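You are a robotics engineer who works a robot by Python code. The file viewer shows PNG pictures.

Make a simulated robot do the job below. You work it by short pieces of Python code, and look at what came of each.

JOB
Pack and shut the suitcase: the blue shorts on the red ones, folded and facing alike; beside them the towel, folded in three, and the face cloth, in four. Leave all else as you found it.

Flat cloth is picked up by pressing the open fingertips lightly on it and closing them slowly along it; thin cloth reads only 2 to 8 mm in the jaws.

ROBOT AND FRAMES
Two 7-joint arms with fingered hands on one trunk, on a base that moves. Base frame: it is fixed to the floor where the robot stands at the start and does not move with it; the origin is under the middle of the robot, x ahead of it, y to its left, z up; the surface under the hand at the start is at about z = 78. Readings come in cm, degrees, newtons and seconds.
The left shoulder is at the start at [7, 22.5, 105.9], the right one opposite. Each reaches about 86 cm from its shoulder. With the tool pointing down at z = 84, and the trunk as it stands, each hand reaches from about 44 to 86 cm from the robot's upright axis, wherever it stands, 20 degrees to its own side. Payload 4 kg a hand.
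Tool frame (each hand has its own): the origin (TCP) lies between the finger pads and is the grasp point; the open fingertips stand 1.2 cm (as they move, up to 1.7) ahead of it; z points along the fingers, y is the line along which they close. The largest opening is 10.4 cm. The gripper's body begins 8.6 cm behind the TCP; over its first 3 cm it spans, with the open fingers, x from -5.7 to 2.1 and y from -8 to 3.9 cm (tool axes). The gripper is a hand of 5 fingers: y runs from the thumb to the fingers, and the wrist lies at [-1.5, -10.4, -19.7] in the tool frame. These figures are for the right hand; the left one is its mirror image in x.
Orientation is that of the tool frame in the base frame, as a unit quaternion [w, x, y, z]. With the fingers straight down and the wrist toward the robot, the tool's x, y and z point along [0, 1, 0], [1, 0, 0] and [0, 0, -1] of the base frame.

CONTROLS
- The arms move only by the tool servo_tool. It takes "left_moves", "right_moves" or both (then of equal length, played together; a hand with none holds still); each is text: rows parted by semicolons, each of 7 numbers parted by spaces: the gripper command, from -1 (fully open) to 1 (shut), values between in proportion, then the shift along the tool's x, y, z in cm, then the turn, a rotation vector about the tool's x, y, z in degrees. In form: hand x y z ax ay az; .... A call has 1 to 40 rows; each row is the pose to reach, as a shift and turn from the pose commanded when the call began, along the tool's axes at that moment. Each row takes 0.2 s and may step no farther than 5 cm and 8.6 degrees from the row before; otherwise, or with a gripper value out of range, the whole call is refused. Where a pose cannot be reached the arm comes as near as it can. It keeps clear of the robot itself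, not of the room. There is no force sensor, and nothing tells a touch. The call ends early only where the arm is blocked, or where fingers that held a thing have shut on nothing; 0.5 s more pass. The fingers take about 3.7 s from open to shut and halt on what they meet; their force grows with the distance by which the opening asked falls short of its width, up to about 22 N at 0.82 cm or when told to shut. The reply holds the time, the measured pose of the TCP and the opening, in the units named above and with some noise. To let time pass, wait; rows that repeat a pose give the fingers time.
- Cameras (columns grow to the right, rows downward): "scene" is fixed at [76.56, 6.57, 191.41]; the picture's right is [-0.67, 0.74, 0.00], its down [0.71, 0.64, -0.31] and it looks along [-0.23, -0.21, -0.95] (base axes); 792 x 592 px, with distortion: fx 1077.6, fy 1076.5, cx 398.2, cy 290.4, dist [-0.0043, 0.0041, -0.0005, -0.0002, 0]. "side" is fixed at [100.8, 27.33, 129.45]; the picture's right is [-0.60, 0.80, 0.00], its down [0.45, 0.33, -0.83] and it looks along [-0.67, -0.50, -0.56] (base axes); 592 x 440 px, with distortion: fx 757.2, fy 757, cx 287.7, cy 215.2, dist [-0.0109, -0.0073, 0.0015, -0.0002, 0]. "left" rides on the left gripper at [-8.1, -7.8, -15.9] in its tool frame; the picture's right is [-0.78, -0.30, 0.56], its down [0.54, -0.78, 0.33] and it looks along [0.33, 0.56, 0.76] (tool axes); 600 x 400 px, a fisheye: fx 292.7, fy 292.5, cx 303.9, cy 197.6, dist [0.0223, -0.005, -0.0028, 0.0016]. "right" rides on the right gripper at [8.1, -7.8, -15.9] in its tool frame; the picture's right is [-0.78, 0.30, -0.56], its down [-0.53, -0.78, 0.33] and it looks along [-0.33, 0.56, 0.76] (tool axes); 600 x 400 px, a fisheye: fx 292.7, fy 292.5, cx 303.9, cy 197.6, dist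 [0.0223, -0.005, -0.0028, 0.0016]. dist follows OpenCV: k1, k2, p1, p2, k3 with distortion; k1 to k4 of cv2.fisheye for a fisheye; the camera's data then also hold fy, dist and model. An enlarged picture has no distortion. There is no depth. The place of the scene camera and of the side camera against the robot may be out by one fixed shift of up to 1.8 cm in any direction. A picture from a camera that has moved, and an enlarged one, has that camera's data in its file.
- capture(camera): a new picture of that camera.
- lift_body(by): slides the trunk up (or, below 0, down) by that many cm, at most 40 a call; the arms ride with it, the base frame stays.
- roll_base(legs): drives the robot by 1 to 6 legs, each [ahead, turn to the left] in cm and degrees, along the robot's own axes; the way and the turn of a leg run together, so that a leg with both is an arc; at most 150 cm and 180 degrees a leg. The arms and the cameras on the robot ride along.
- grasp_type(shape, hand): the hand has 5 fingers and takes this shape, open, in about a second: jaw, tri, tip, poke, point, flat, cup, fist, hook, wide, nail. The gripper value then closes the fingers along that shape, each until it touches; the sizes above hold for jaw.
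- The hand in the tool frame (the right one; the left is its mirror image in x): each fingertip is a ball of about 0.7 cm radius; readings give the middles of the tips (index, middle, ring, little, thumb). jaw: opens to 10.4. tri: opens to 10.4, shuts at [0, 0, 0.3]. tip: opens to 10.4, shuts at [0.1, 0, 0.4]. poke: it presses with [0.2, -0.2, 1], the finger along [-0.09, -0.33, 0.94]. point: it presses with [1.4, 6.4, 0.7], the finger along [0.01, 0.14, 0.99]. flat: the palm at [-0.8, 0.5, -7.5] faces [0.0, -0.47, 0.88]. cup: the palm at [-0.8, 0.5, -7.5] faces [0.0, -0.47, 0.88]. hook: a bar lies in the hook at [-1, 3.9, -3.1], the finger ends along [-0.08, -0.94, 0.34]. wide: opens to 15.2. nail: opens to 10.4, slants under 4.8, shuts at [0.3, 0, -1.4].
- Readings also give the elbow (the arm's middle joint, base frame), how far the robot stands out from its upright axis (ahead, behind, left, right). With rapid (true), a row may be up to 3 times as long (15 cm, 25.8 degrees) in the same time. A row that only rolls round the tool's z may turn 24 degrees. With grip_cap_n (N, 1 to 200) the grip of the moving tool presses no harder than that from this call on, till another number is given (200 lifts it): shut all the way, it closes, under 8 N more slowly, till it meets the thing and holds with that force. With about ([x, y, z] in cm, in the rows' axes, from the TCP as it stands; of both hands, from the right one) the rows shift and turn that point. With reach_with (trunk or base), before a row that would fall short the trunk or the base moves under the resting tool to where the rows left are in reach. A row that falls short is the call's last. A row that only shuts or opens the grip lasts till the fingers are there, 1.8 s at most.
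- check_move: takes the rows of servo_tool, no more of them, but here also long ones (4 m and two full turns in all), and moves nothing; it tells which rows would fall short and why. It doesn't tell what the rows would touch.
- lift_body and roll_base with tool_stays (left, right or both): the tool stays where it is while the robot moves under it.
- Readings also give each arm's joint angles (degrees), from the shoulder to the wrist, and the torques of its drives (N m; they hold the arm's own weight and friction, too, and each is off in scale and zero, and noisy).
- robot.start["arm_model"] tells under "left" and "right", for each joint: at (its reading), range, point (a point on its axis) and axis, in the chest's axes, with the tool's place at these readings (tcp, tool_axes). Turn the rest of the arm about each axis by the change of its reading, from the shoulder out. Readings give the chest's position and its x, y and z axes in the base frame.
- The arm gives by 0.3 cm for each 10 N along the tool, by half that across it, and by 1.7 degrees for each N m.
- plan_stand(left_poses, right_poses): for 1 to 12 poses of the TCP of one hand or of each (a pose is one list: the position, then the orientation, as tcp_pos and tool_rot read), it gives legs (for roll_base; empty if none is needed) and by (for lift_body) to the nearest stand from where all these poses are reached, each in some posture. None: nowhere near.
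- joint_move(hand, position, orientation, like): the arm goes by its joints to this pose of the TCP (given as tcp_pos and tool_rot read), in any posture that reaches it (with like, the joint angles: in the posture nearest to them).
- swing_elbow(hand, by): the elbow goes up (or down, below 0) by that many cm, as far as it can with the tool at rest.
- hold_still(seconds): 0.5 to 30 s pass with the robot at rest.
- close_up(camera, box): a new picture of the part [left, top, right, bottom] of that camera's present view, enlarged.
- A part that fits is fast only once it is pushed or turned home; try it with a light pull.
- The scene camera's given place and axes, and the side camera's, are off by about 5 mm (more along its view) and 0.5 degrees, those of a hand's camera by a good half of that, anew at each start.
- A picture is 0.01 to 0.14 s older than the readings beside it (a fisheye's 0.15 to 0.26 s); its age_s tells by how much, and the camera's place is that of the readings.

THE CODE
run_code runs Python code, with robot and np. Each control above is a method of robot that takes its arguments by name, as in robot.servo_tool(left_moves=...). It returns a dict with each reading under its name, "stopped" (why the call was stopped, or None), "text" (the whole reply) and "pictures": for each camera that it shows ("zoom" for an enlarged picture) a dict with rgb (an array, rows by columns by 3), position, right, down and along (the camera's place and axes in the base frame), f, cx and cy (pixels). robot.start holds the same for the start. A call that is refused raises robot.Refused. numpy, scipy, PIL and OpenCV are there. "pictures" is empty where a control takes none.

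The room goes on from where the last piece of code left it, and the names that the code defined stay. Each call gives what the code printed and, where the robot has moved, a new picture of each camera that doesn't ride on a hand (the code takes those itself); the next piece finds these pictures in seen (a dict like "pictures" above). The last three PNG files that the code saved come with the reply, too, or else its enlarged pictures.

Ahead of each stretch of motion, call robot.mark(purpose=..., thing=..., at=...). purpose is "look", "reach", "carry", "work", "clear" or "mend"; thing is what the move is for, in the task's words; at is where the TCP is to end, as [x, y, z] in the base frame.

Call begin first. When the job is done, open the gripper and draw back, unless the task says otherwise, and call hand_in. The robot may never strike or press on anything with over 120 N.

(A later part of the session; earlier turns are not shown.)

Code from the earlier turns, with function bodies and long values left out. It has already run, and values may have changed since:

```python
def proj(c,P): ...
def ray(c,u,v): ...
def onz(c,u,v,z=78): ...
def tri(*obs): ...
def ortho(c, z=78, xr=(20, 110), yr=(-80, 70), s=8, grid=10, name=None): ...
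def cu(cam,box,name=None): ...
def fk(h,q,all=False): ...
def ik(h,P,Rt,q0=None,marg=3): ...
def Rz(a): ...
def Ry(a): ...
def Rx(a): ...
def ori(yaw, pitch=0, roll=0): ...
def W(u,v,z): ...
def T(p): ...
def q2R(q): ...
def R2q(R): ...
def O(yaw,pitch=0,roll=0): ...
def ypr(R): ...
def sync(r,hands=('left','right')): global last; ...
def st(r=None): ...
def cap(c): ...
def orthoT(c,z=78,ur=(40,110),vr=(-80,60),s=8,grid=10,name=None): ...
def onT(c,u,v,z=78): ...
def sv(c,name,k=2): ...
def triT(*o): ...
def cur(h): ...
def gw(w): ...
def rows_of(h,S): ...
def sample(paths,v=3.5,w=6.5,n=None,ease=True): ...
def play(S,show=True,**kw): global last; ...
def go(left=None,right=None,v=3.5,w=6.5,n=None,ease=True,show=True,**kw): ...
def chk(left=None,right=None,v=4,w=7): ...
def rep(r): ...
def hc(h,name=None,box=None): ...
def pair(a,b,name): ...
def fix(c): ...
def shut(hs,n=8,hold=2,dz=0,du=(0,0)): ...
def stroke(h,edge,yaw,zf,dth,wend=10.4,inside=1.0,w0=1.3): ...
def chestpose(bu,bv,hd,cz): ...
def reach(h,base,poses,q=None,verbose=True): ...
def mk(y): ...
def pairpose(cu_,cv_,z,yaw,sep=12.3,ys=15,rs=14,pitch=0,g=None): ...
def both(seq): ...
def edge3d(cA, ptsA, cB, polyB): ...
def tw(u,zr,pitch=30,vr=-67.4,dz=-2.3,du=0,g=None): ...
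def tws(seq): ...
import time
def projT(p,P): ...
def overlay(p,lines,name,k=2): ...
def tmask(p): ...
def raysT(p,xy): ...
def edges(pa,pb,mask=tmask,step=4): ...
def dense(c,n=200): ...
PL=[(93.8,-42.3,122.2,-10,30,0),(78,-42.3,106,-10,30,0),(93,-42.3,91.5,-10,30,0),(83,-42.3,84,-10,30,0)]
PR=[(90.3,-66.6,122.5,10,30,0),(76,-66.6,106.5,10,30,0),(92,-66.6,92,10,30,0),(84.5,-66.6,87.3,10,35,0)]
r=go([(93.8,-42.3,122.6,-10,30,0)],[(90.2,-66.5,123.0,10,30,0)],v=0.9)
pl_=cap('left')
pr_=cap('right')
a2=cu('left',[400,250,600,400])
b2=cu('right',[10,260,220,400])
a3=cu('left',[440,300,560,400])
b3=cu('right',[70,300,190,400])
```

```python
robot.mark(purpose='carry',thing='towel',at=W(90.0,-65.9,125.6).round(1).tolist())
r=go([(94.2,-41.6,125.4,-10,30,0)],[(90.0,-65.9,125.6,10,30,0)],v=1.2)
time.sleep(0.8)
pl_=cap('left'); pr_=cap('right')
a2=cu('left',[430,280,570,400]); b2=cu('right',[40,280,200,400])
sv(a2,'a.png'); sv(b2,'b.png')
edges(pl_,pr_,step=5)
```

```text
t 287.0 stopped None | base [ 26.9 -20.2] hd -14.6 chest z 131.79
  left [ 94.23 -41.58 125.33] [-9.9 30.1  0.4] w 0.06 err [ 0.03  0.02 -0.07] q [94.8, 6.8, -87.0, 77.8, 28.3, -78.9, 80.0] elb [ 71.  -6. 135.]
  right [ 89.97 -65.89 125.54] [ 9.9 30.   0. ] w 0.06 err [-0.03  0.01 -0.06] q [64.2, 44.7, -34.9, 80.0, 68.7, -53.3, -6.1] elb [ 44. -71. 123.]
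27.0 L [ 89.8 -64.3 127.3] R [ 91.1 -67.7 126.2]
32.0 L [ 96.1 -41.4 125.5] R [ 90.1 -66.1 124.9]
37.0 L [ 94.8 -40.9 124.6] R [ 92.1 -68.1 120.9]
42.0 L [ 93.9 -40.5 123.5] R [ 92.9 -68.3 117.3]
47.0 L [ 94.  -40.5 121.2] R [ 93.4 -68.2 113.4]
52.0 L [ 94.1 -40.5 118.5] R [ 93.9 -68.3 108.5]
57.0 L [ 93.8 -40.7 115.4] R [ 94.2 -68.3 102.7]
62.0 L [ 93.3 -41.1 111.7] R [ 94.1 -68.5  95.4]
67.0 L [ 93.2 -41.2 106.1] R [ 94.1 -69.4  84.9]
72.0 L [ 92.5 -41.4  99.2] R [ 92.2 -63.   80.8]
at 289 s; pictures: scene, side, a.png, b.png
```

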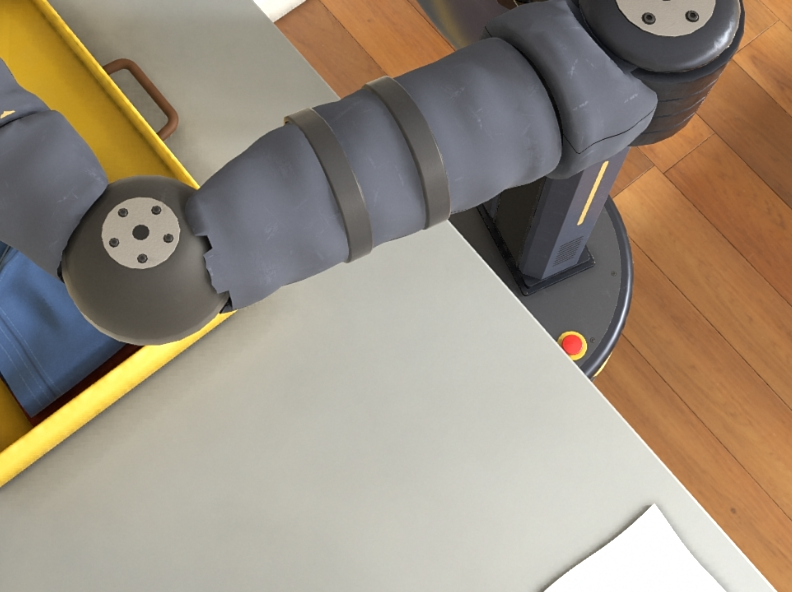

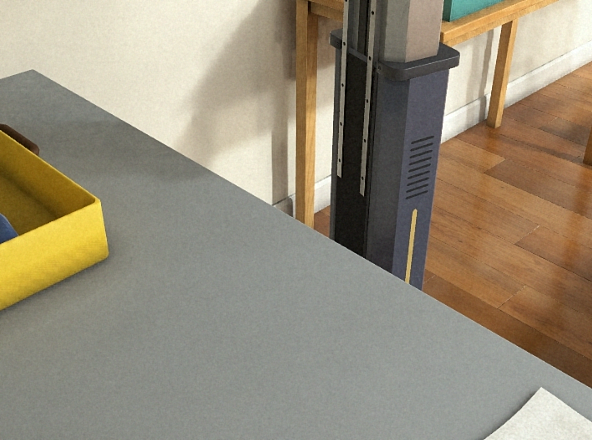

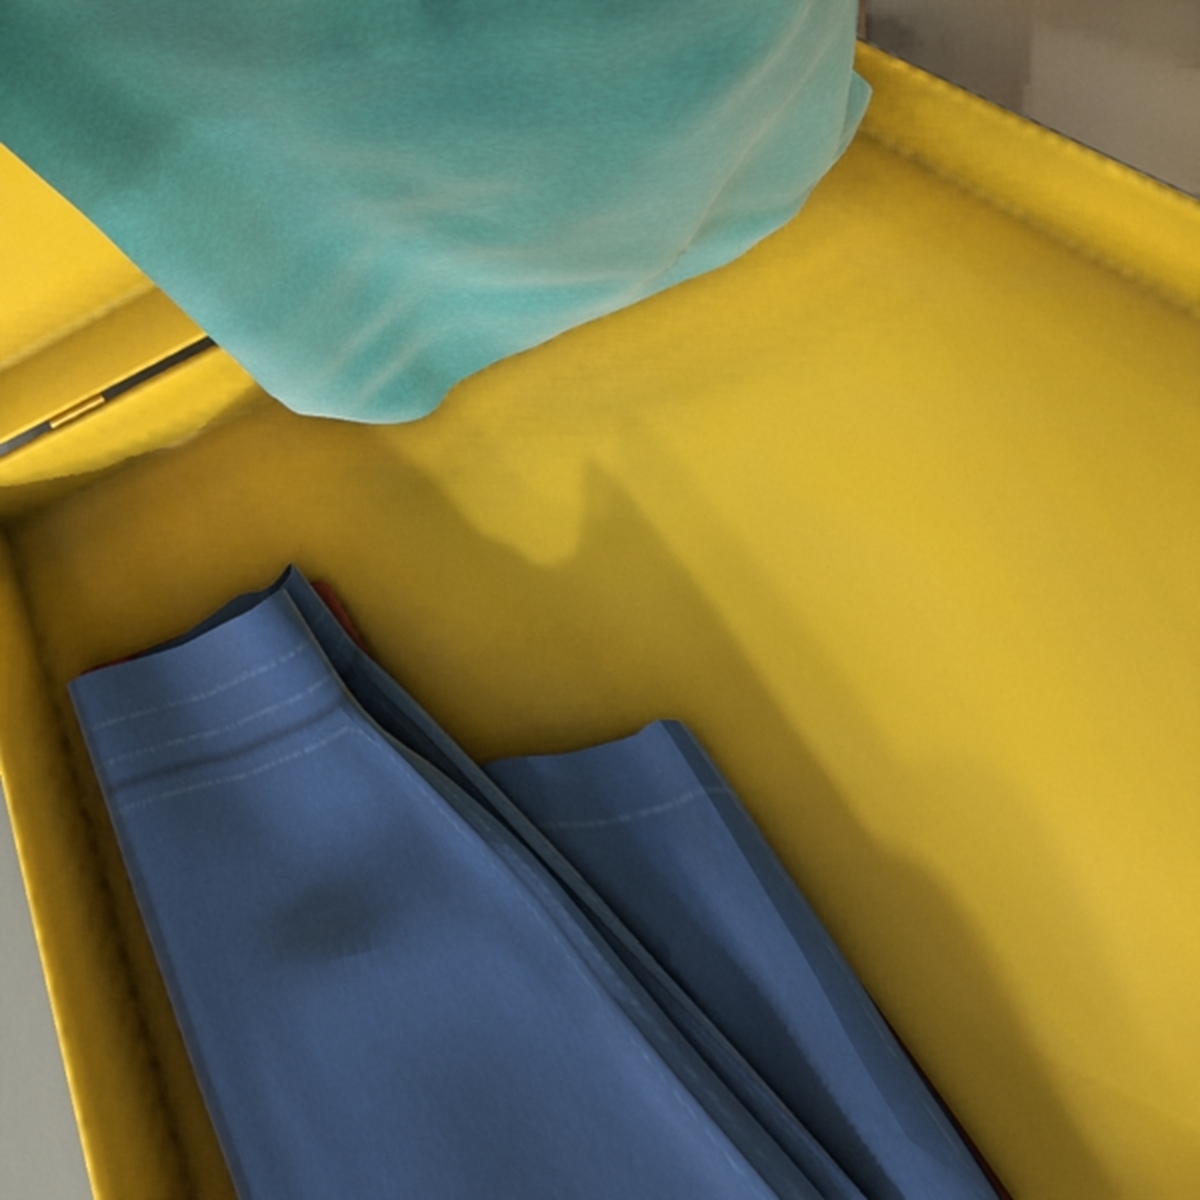

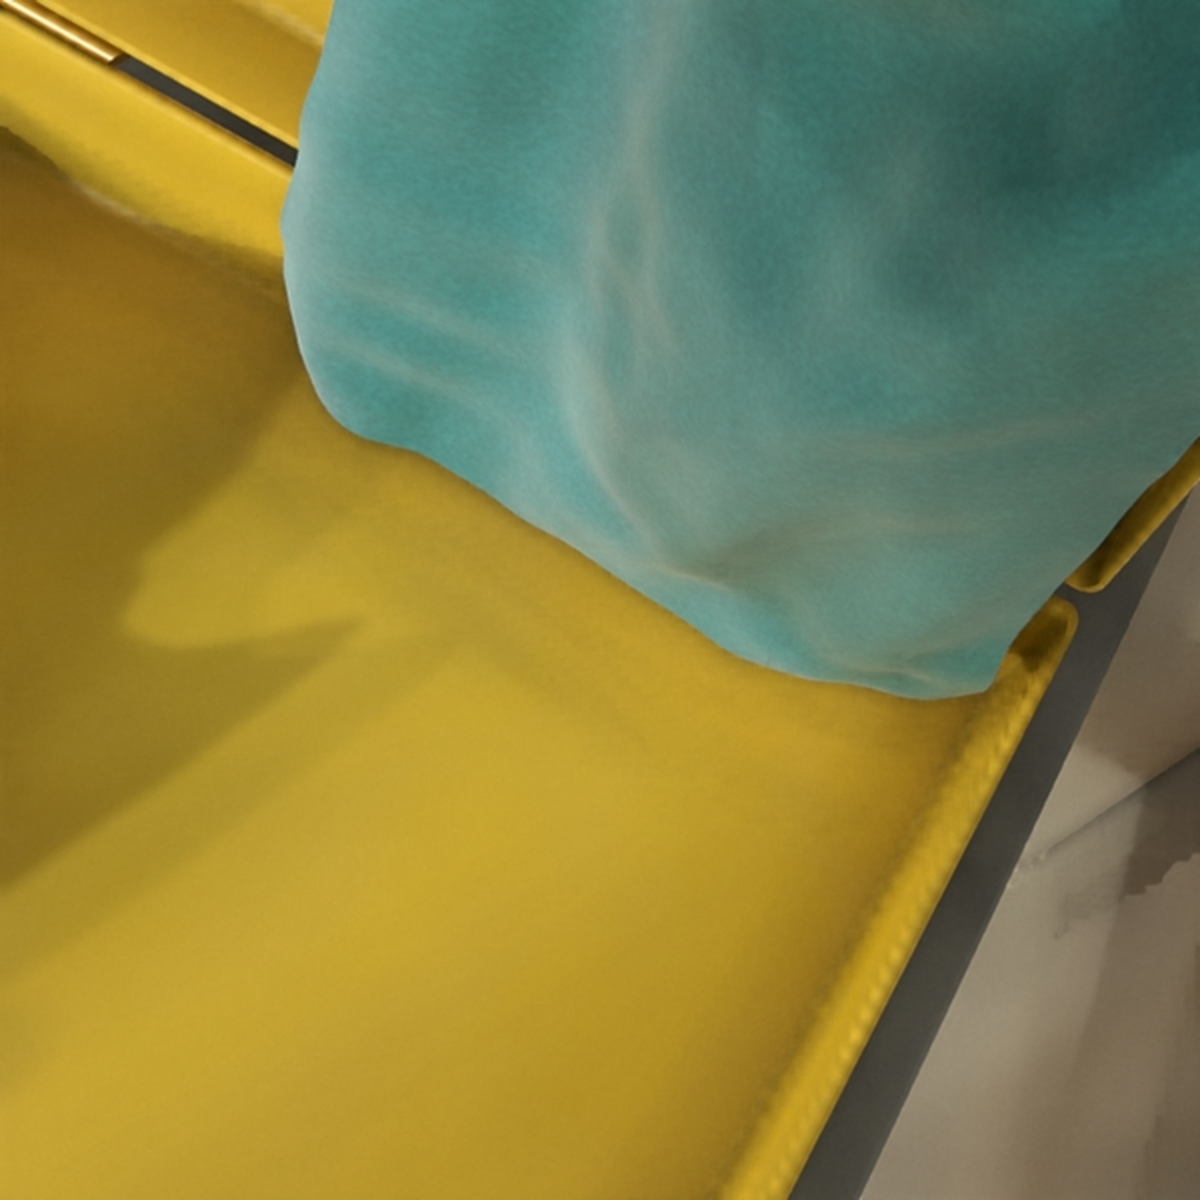

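```python
print('L',[onT(a2,x/2,y/2,79.6).round(1) for x,y in [(300,412),(400,424),(600,320),(800,212),(872,90)]])
robot.mark(purpose='work',thing='towel',at=W(74.7,-65.9,108.6).round(1).tolist())
PL=[(93.4,-41.6,124.1),(90.8,-41.6,122.7),(85,-41.6,116.6),(77.4,-41.6,108.4)]
PR=[(89.2,-65.9,124.2),(86.6,-65.9,122.9),(81.5,-65.9,116.8),(74.7,-65.9,108.6)]
r=go(PL,PR,v=1.6)
time.sleep(0.6)
pl_=cap('left'); pr_=cap('right')
sv(pl_,'a.png'); sv(pr_,'b.png')
edges(pl_,pr_,step=4)
```

```text
L [array([ 94.6, -40.5,  79.6]), array([ 92.7, -44.6,  79.6]), array([ 93. , -55.6,  79.6]), array([ 93.3, -65.7,  79.6]), array([ 95.9, -72.8,  79.6])]
t 293.4 stopped None | base [ 26.9 -20.2] hd -14.6 chest z 131.7
  left [ 77.38 -41.59 108.4 ] [-9.9 30.2  0.3] w 0.06 err [-0.02  0.01  0.  ] q [80.0, 2.5, -101.2, 101.8, 13.3, -101.0, 104.6] elb [ 71.  -9. 126.]
  right [ 74.64 -65.93 108.54] [ 9.8 30.1  0.1] w 0.06 err [-0.06 -0.03 -0.06] q [19.6, 71.6, -27.8, 108.3, 67.3, -21.9, 4.4] elb [ 26. -75. 122.]
26.0 L [ 75.8 -65.9 109.8] R [ 73.9 -66.6 110.7]
30.0 L [ 32.9 -54.4 133.7] R [ 72.5 -64.9 110.2]
34.0 L [ 77.9 -41.1 108.1] R [ 73.7 -65.7 108. ]
38.0 L [ 77.1 -40.5 107.2] R [ 75.2 -67.4 104.9]
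42.0 L [ 77.  -40.5 105.6] R [ 75.7 -67.5 102.4]
46.0 L [ 76.8 -40.4 103.9] R [ 75.5 -67.3 100.2]
50.0 L [ 76.8 -40.3 101.8] R [ 76.  -67.3  96.9]
54.0 L [ 76.7 -40.3  99.5] R [ 76.7 -67.8  92.5]
58.0 L [ 76.3 -40.1  97.1] R [ 77.2 -68.2  87.4]
62.0 L [ 76.  -40.3  94. ] R [ 77.7 -68.9  80.8]
66.0 L [ 75.7 -39.9  90. ] R [ 82.1 -70.9  63. ]
70.0 L [ 74.5 -39.8  87.1] R [ 90.7 -44.1  41.7]
at 295 s; pictures: scene, side, a.png, b.png
```

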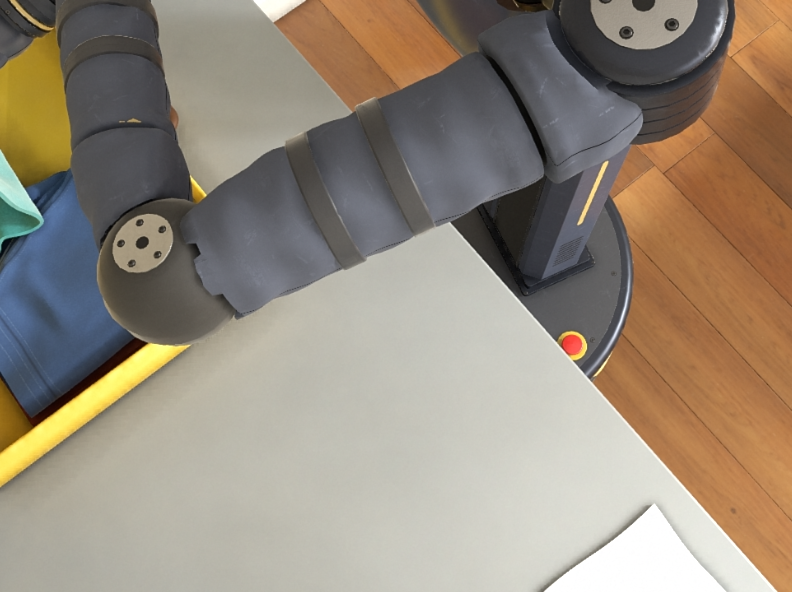

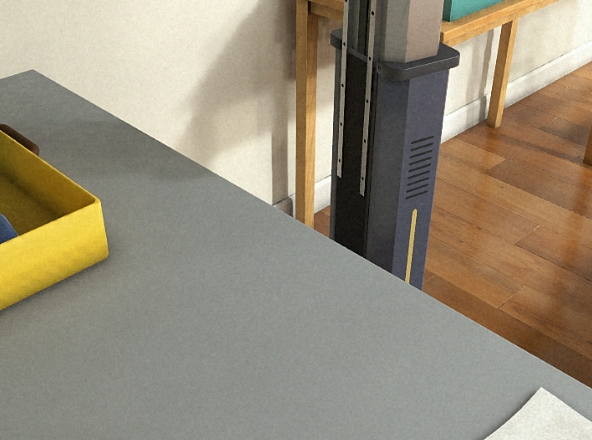

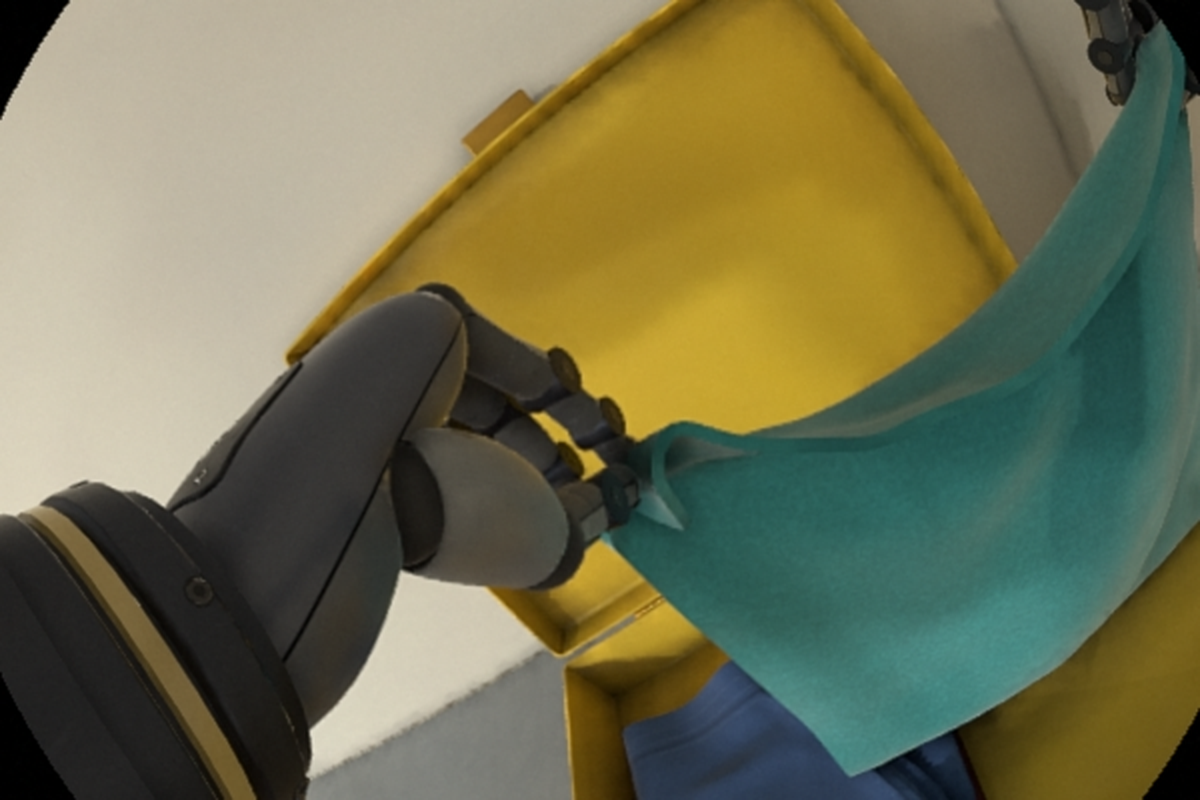

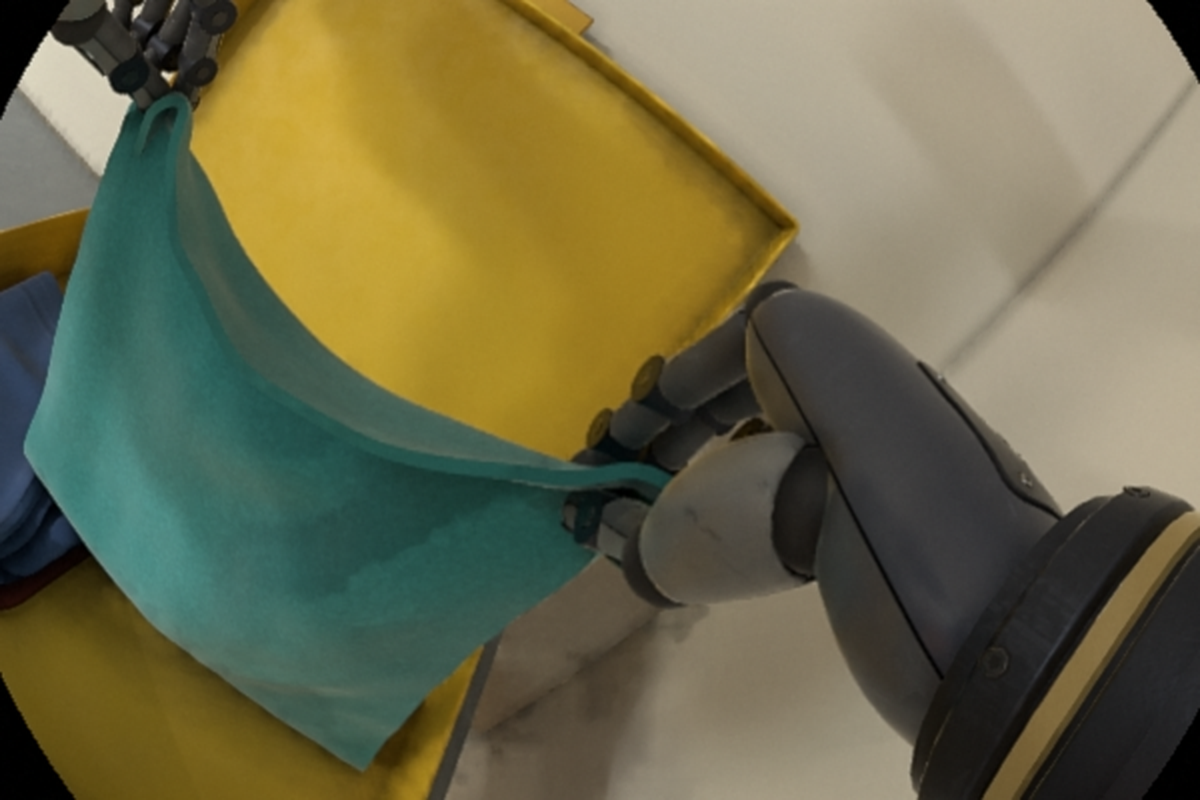

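```python
s1=cu('scene',[0,130,150,300]); sv(s1,'a.png',1.5)
a2=cu('left',[380,250,600,400]); b2=cu('right',[0,180,260,400])
pair(a2,b2,'b.png')
print('Lknee',triT((pl_,425,387),(pr_,13,226)))
print('R',[onT(pr_,x/2,y/2,80.5).round(1) for x,y in [(85,550),(160,635),(260,710),(362,770)]])
print('L',[onT(pl_,x/2,y/2,80.5).round(1) for x,y in [(960,728),(1060,665),(1140,590),(1195,530)]])
```

```text
Lknee (array([ 75.41, -39.31,  84.46]), array([0.29, 0.29]))
R [array([ 75.2, -45.5,  80.5]), array([ 74.4, -53.1,  80.5]), array([ 74.5, -60.9,  80.5]), array([ 74.8, -68.5,  80.5])]
L [array([ 75.9, -45.9,  80.5]), array([ 75.2, -53.1,  80.5]), array([ 75.2, -60. ,  80.5]), array([ 75.3, -65.6,  80.5])]
at 295 s; pictures: a.png, b.png
```

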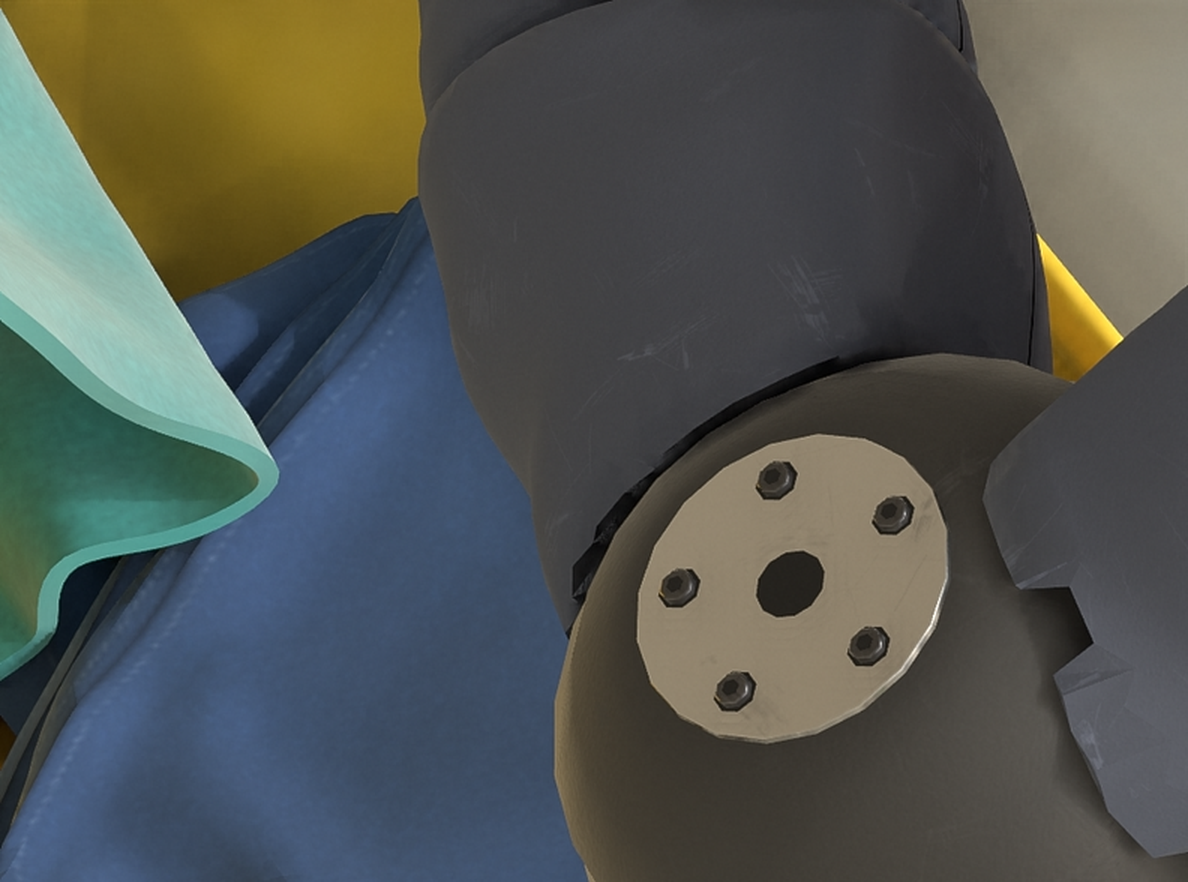

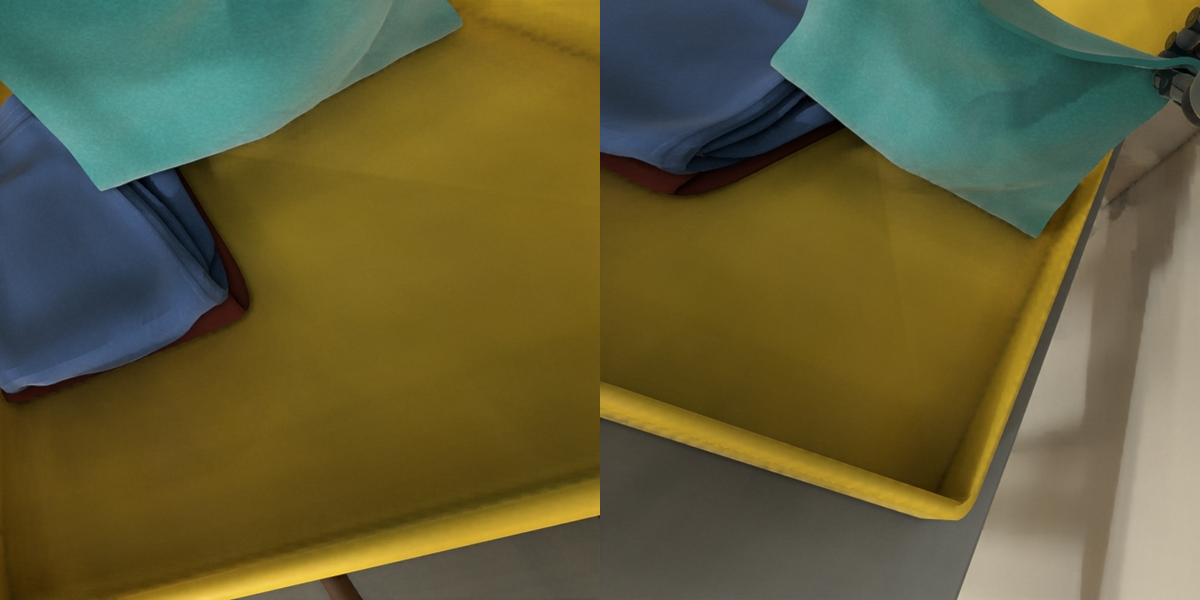

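```python
robot.mark(purpose='work',thing='towel',at=W(91.2,-67.0,94.0).round(1).tolist())
PL=[(78.8,-42.2,110.3),(82.5,-42.7,106.4),(88,-42.7,100.0),(93.2,-42.7,94.2)]
PR=[(76.3,-66.5,109.2),(80.3,-67.0,105.2),(86,-67.0,99.4),(91.2,-67.0,94.0)]
r=go(PL,PR,v=1.6)
time.sleep(0.6)
pl_=cap('left'); pr_=cap('right')
sv(pl_,'a.png'); sv(pr_,'b.png')
```

```text
t 299.3 stopped None | base [ 26.9 -20.2] hd -14.6 chest z 131.86
  left [ 93.18 -42.6   94.22] [-9.9 30.1  0.4] w 0.06 err [-0.02  0.1   0.02] q [66.9, -1.9, -104.0, 57.3, 1.6, -63.4, 104.7] elb [ 68. -10. 118.]
  right [ 91.15 -66.93  93.94] [ 9.8 30.   0.2] w 0.06 err [-0.05  0.07 -0.06] q [40.6, 32.1, -33.9, 53.4, 94.7, -25.2, -55.5] elb [ 43. -65. 111.]
at 300 s; pictures: scene, side, a.png, b.png
```

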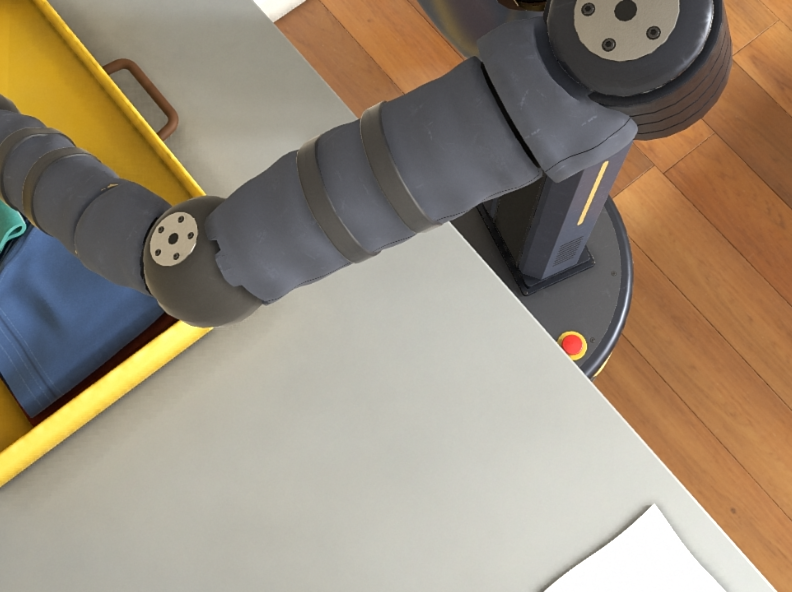

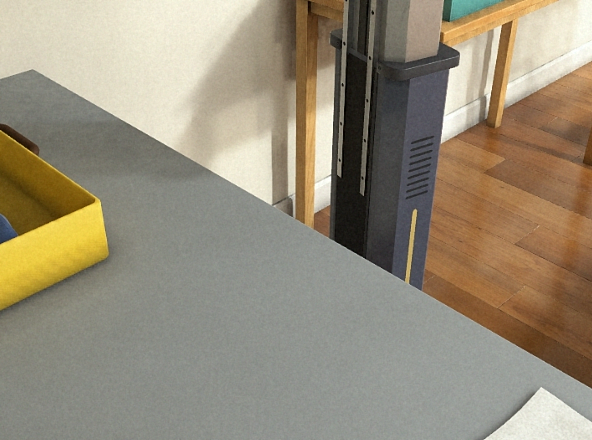

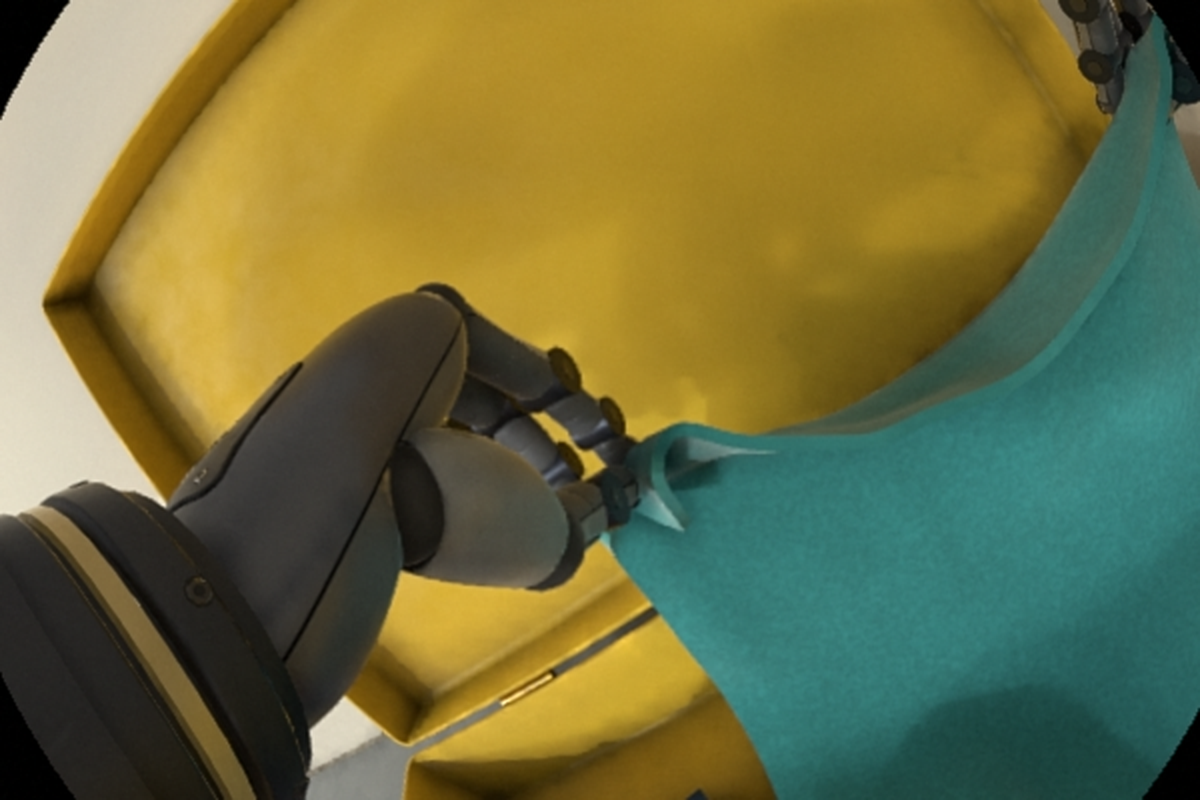

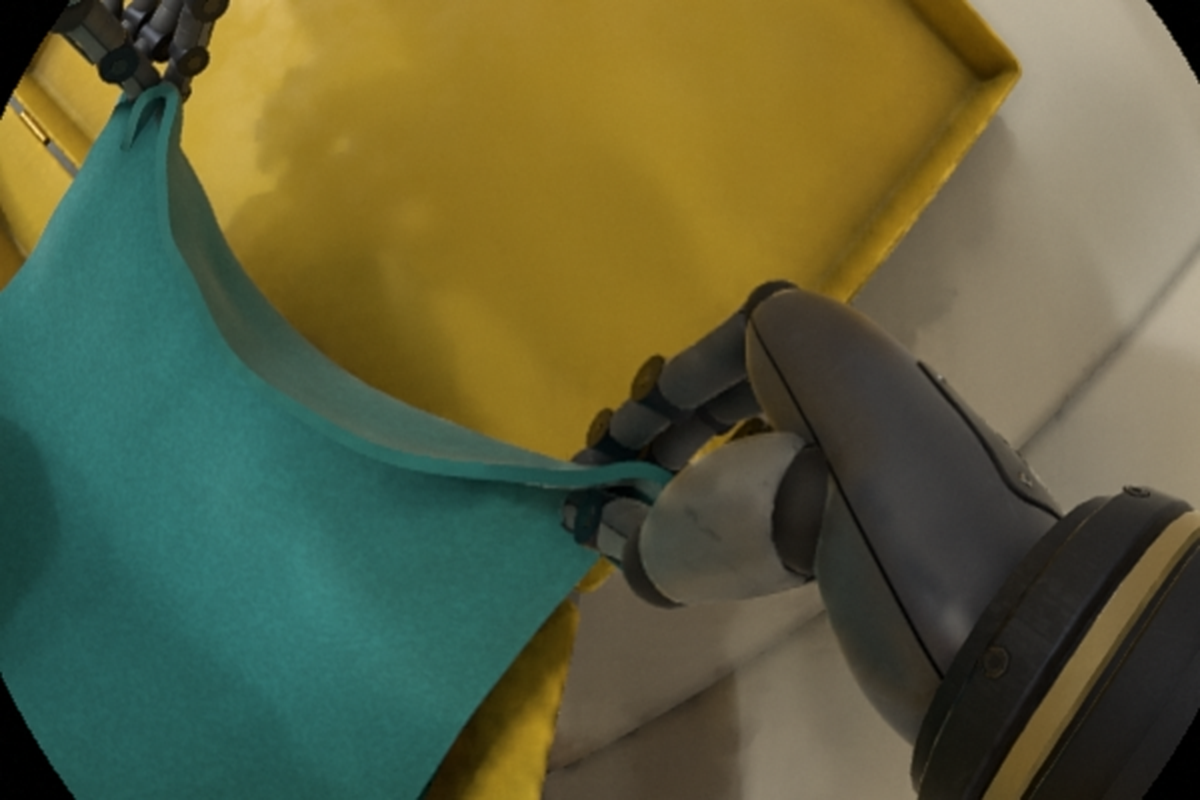

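```python
s1=cu('scene',[0,160,110,270]); sv(s1,'a.png',1.5)
print(s1['rgb'].shape)
edges(pl_,pr_,step=4)
a2=cu('left',[330,260,600,400]); b2=cu('right',[0,200,320,400])
pair(a2,b2,'b.png')
for z in (82,83,84): print(onT(fix(seen['scene']),24,228,z))
```

```text
(588, 792, 3)
25.0 L [ 92.6 -67.1  95.3] R [ 89.5 -67.3  96.8]
29.0 L [ 92.  -65.7  94.2] R [ 88.9 -65.9  95.9]
33.0 L [ 93.8 -42.1  94.1] R [ 90.4 -67.   93.5]
37.0 L [ 93.1 -41.2  93.1] R [ 91.3 -68.5  91. ]
41.0 L [ 93.  -41.   91.5] R [ 90.8 -68.6  89.4]
45.0 L [ 92.7 -40.8  89.9] R [ 91.9 -69.4  86.1]
49.0 L [ 92.2 -40.6  88.3] R [ 93.3 -70.6  81.6]
53.0 L [ 91.5 -40.5  86.8] R [ 94.6 -71.9  76.2]
57.0 L [ 90.9 -40.4  85.1] R [ 96.5 -74.   68.3]
61.0 L [ 89.8 -40.2  83.6] R [ 99.  -77.3  56.9]
65.0 L [ 90.2 -38.9  79.5] R [102.1 -81.8  40. ]
69.0 L [ 92.6 -35.5  69.2] R [ 94.7 -72.8  49. ]
73.0 L [ 87.7 -42.4  72.6] R [ 89.6 -66.8  54.6]
77.0 L [ 84.2 -46.9  74.5] R [ 85.5 -62.4  59.1]
81.0 L [ 81.4 -50.1  75.7] R [ 82.7 -58.9  59.4]
[ 77.99 -40.94  82.  ]
[ 77.95 -40.4   83.  ]
[ 77.91 -39.86  84.  ]
at 300 s; pictures: a.png, b.png
```

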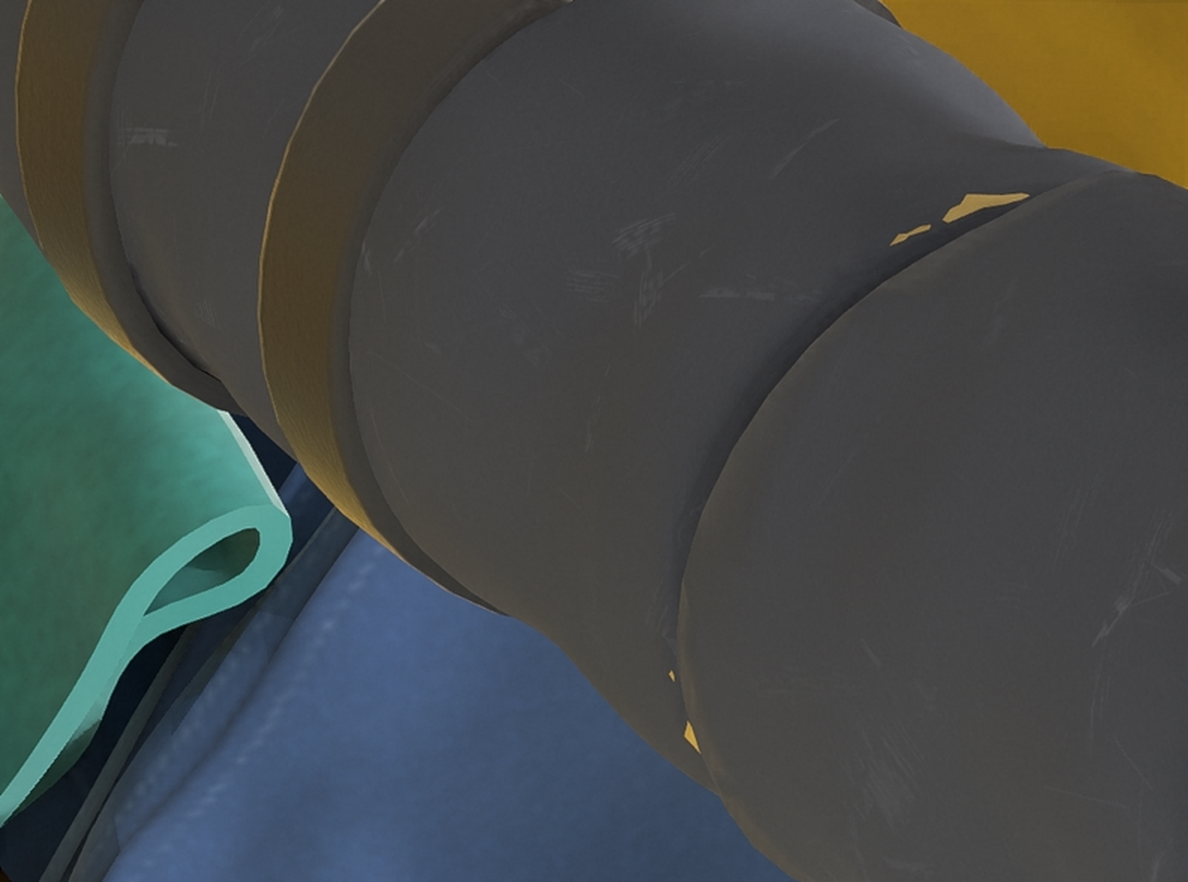

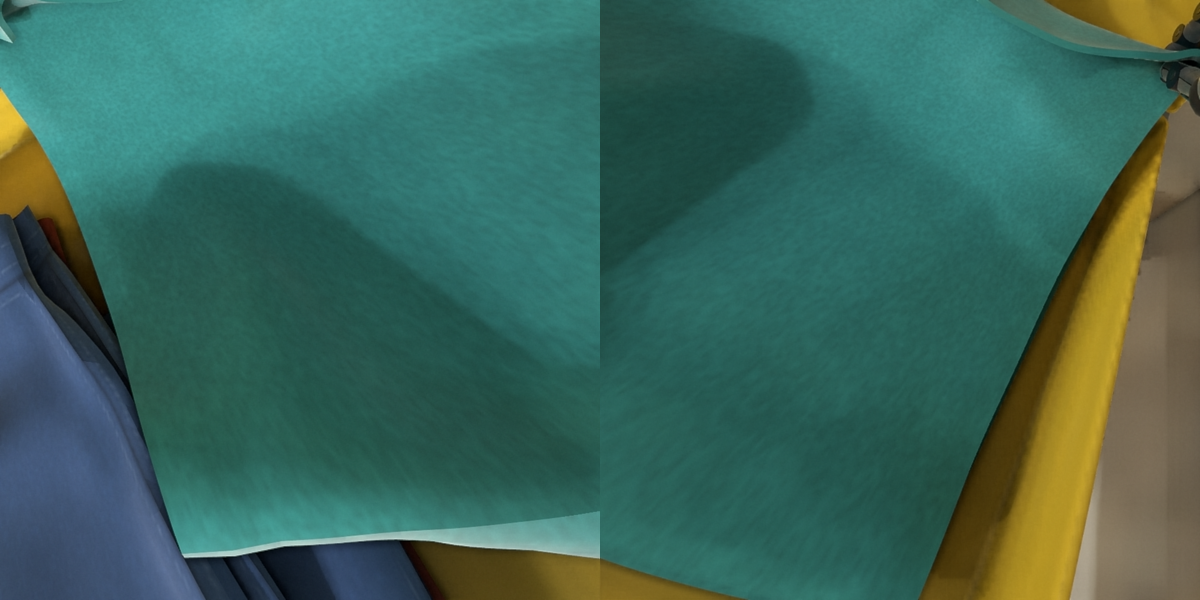

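```python
for z in (79.5,80.5,82.5):
    print(z,'L',[onT(a2,x,y,z).round(1).tolist() for x,y in [(185,557),(300,545),(400,540),(500,549),(598,557)]])
    print(z,'R',[onT(b2,x,y,z).round(1).tolist() for x,y in [(2,560),(80,583),(150,598)]])
def onV(p,x,y,v):
    d=raysT(p,[(x,y)])[0]; A=T(p['position']); return A+d*(v-A[1])/d[1]
for v in (-68.5,-69.3): print([onV(b2,x-600,y,v).round(1).tolist() for x,y in [(1175,100),(1125,162),(1075,245),(1030,335),(980,450),(920,597)]])
print([onV(a2,x,y,-40.2).round(1).tolist() for x,y in [(5,95),(50,165),(85,240),(115,320),(140,420),(165,500),(185,557)]])
b3=cu('right',[60,330,260,400]); a3=cu('left',[480,250,600,400]); pair(a3,b3,'a.png')
```

```text
79.5 L [[77.4, -38.4, 79.5], [77.1, -42.6, 79.5], [76.8, -45.6, 79.5], [76.4, -47.9, 79.5], [76.1, -49.8, 79.5]]
79.5 R [[74.2, -59.5, 79.5], [74.1, -61.7, 79.5], [74.1, -63.7, 79.5]]
80.5 L [[77.4, -38.8, 80.5], [77.1, -42.8, 80.5], [76.8, -45.7, 80.5], [76.5, -47.9, 80.5], [76.2, -49.8, 80.5]]
80.5 R [[74.2, -59.6, 80.5], [74.1, -61.7, 80.5], [74.1, -63.6, 80.5]]
82.5 L [[77.4, -39.6, 82.5], [77.1, -43.3, 82.5], [76.9, -45.9, 82.5], [76.5, -48.0, 82.5], [76.2, -49.6, 82.5]]
82.5 R [[74.3, -59.8, 82.5], [74.2, -61.7, 82.5], [74.2, -63.4, 82.5]]
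[[91.1, -68.5, 91.5], [88.9, -68.5, 85.9], [84.7, -68.5, 82.2], [80.9, -68.5, 80.7], [77.4, -68.5, 80.5], [74.6, -68.5, 80.7]]
[[92.9, -69.3, 90.1], [90.5, -69.3, 83.9], [85.8, -69.3, 79.7], [81.5, -69.3, 78.0], [77.6, -69.3, 77.8], [74.5, -69.3, 78.1]]
[[93.2, -40.2, 88.0], [89.7, -40.2, 84.0], [85.8, -40.2, 82.6], [82.6, -40.2, 82.5], [79.8, -40.2, 83.8], [78.2, -40.2, 84.1], [77.4, -40.2, 84.1]]
at 300 s; pictures: a.png
```

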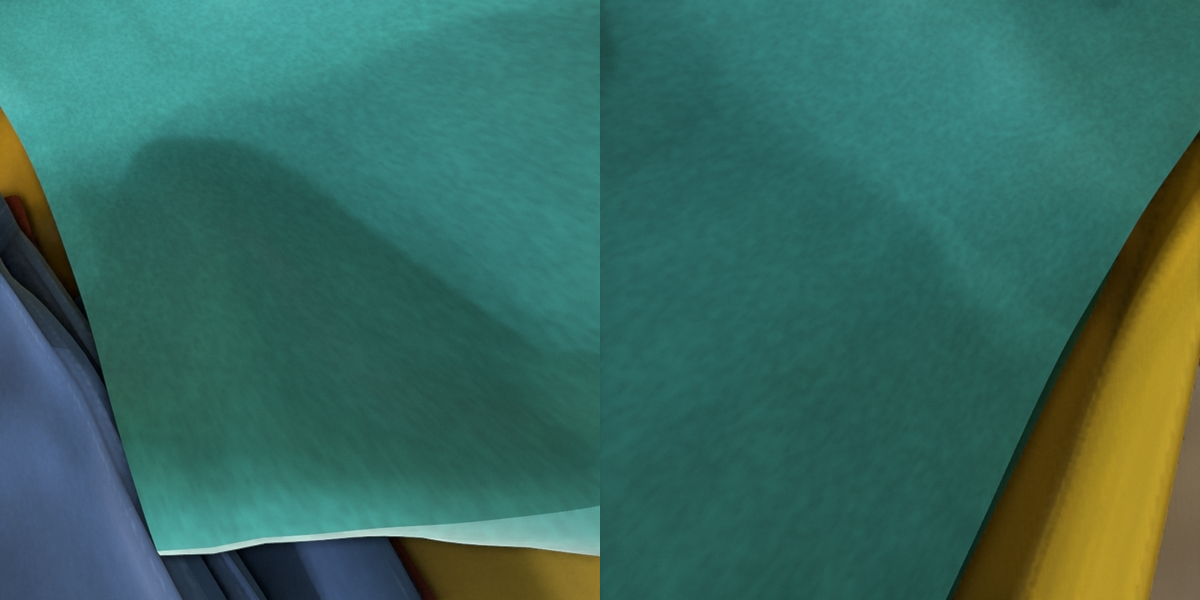

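```python
robot.mark(purpose='work',thing='towel',at=W(94.6,-67.0,96.0).round(1).tolist())
r=go([(94.6,-42.7,95.2)],[(94.6,-67.0,96.0)],v=1.0)
time.sleep(0.5)
pl_=cap('left'); pr_=cap('right')
a2=cu('left',[330,260,600,400]); b2=cu('right',[0,200,320,400])
pair(a2,b2,'b.png')
s1=cu('scene',[0,160,110,270]); sv(s1,'a.png',1)
```

```text
t 301.3 stopped None | base [ 26.9 -20.2] hd -14.6 chest z 131.75
  left [ 94.61 -42.55  95.13] [-9.9 30.1  0.4] w 0.06 err [ 0.01  0.15 -0.07] q [66.2, -1.6, -99.6, 55.5, 0.2, -61.6, 101.0] elb [ 67. -10. 118.]
  right [ 94.55 -66.93  95.93] [ 9.8 30.   0.2] w 0.06 err [-0.05  0.07 -0.07] q [47.5, 27.7, -33.9, 44.7, 94.4, -27.7, -57.9] elb [ 47. -63. 113.]
at 302 s; pictures: scene, side, b.png, a.png
```

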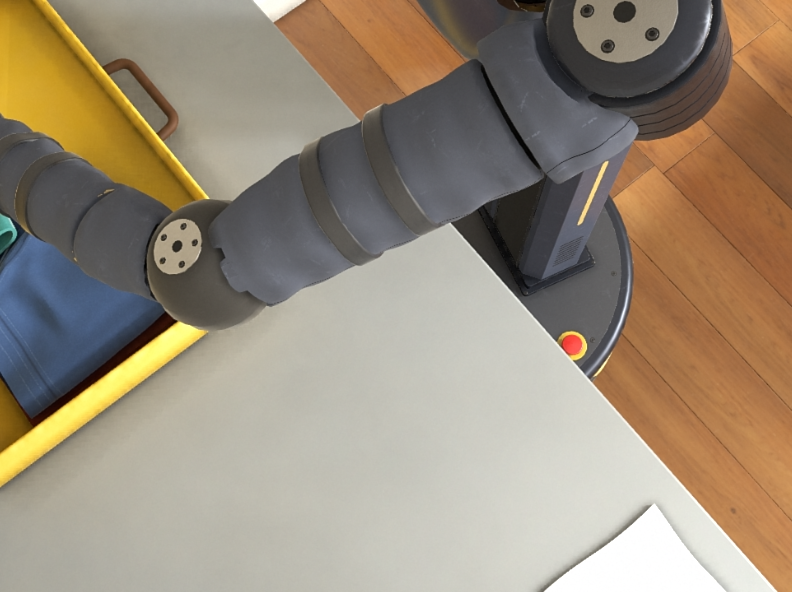

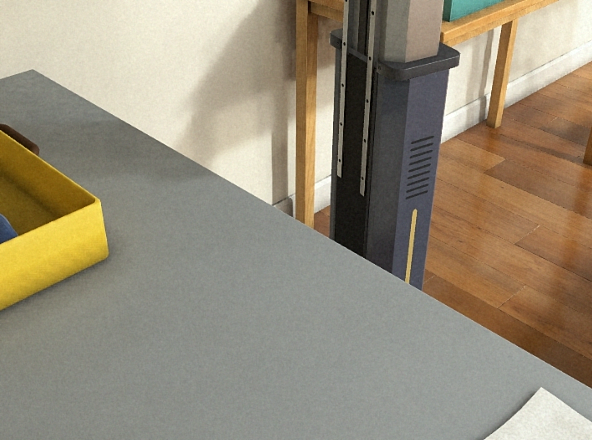

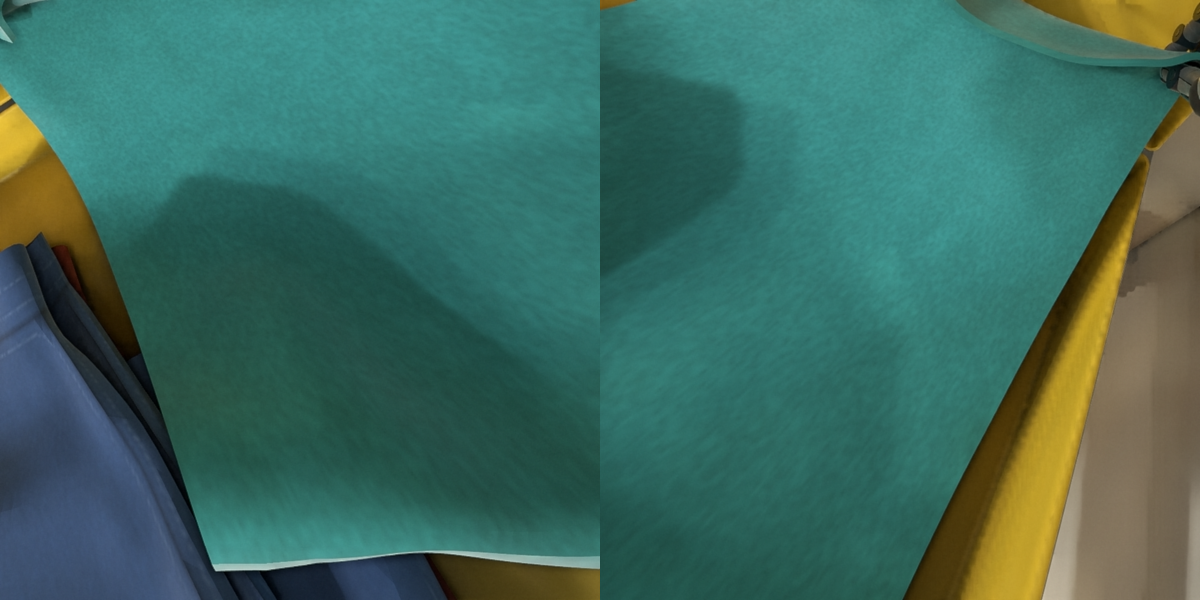

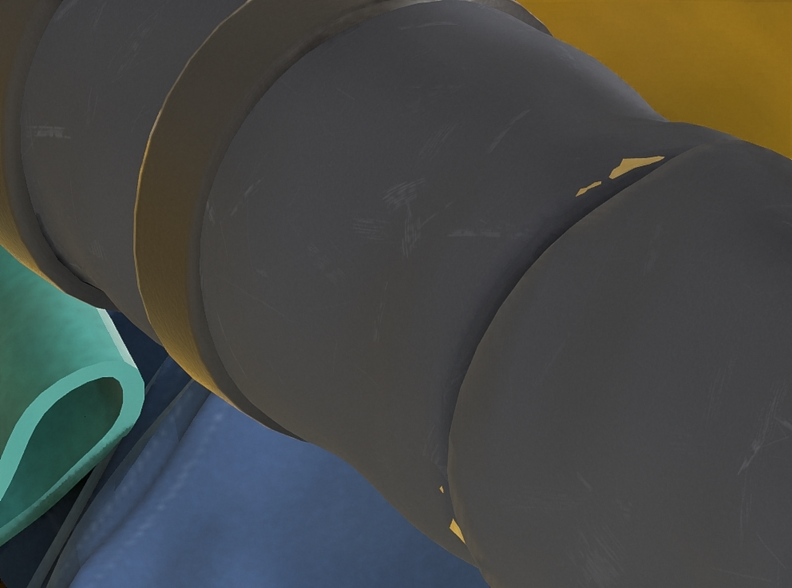

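```python
print('L',[onT(a2,x,y,82).round(1).tolist() for x,y in [(215,571),(320,562),(430,553),(520,563),(598,568)]])
for v in (-68.5,-69.0): print([onV(b2,x-600,y,v).round(1).tolist() for x,y in [(1175,100),(1135,165),(1085,250),(1030,345),(965,470),(903,597)]])
print([onV(a2,x,y,-40.6).round(1).tolist() for x,y in [(5,90),(50,150),(90,215),(120,290),(150,380),(185,490),(215,570)]])
b3=cu('right',[0,300,200,400]); sv(b3,'a.png',1.5)
print([onT(b3,x,y,81).round(1).tolist() for x,y in [(0,599),(300,599),(599,599),(0,400),(0,300)]])
```

```text
L [[78.5, -39.8, 82.0], [78.3, -43.2, 82.0], [78.0, -46.2, 82.0], [77.7, -48.1, 82.0], [77.5, -49.5, 82.0]]
[[94.4, -68.5, 93.6], [91.0, -68.5, 89.9], [87.1, -68.5, 86.4], [83.7, -68.5, 83.5], [80.3, -68.5, 81.6], [77.9, -68.5, 80.8]]
[[95.6, -69.0, 92.7], [91.8, -69.0, 88.8], [87.7, -69.0, 85.0], [84.1, -69.0, 81.9], [80.4, -69.0, 79.9], [77.8, -69.0, 79.0]]
[[94.4, -40.6, 89.6], [91.9, -40.6, 85.1], [88.7, -40.6, 82.3], [85.2, -40.6, 82.3], [82.2, -40.6, 83.2], [79.8, -40.6, 84.0], [78.5, -40.6, 84.1]]
[[77.0, -60.2, 81.0], [77.6, -66.4, 81.0], [78.5, -75.8, 81.0], [78.9, -56.9, 81.0], [80.1, -54.8, 81.0]]
at 302 s; pictures: a.png
```

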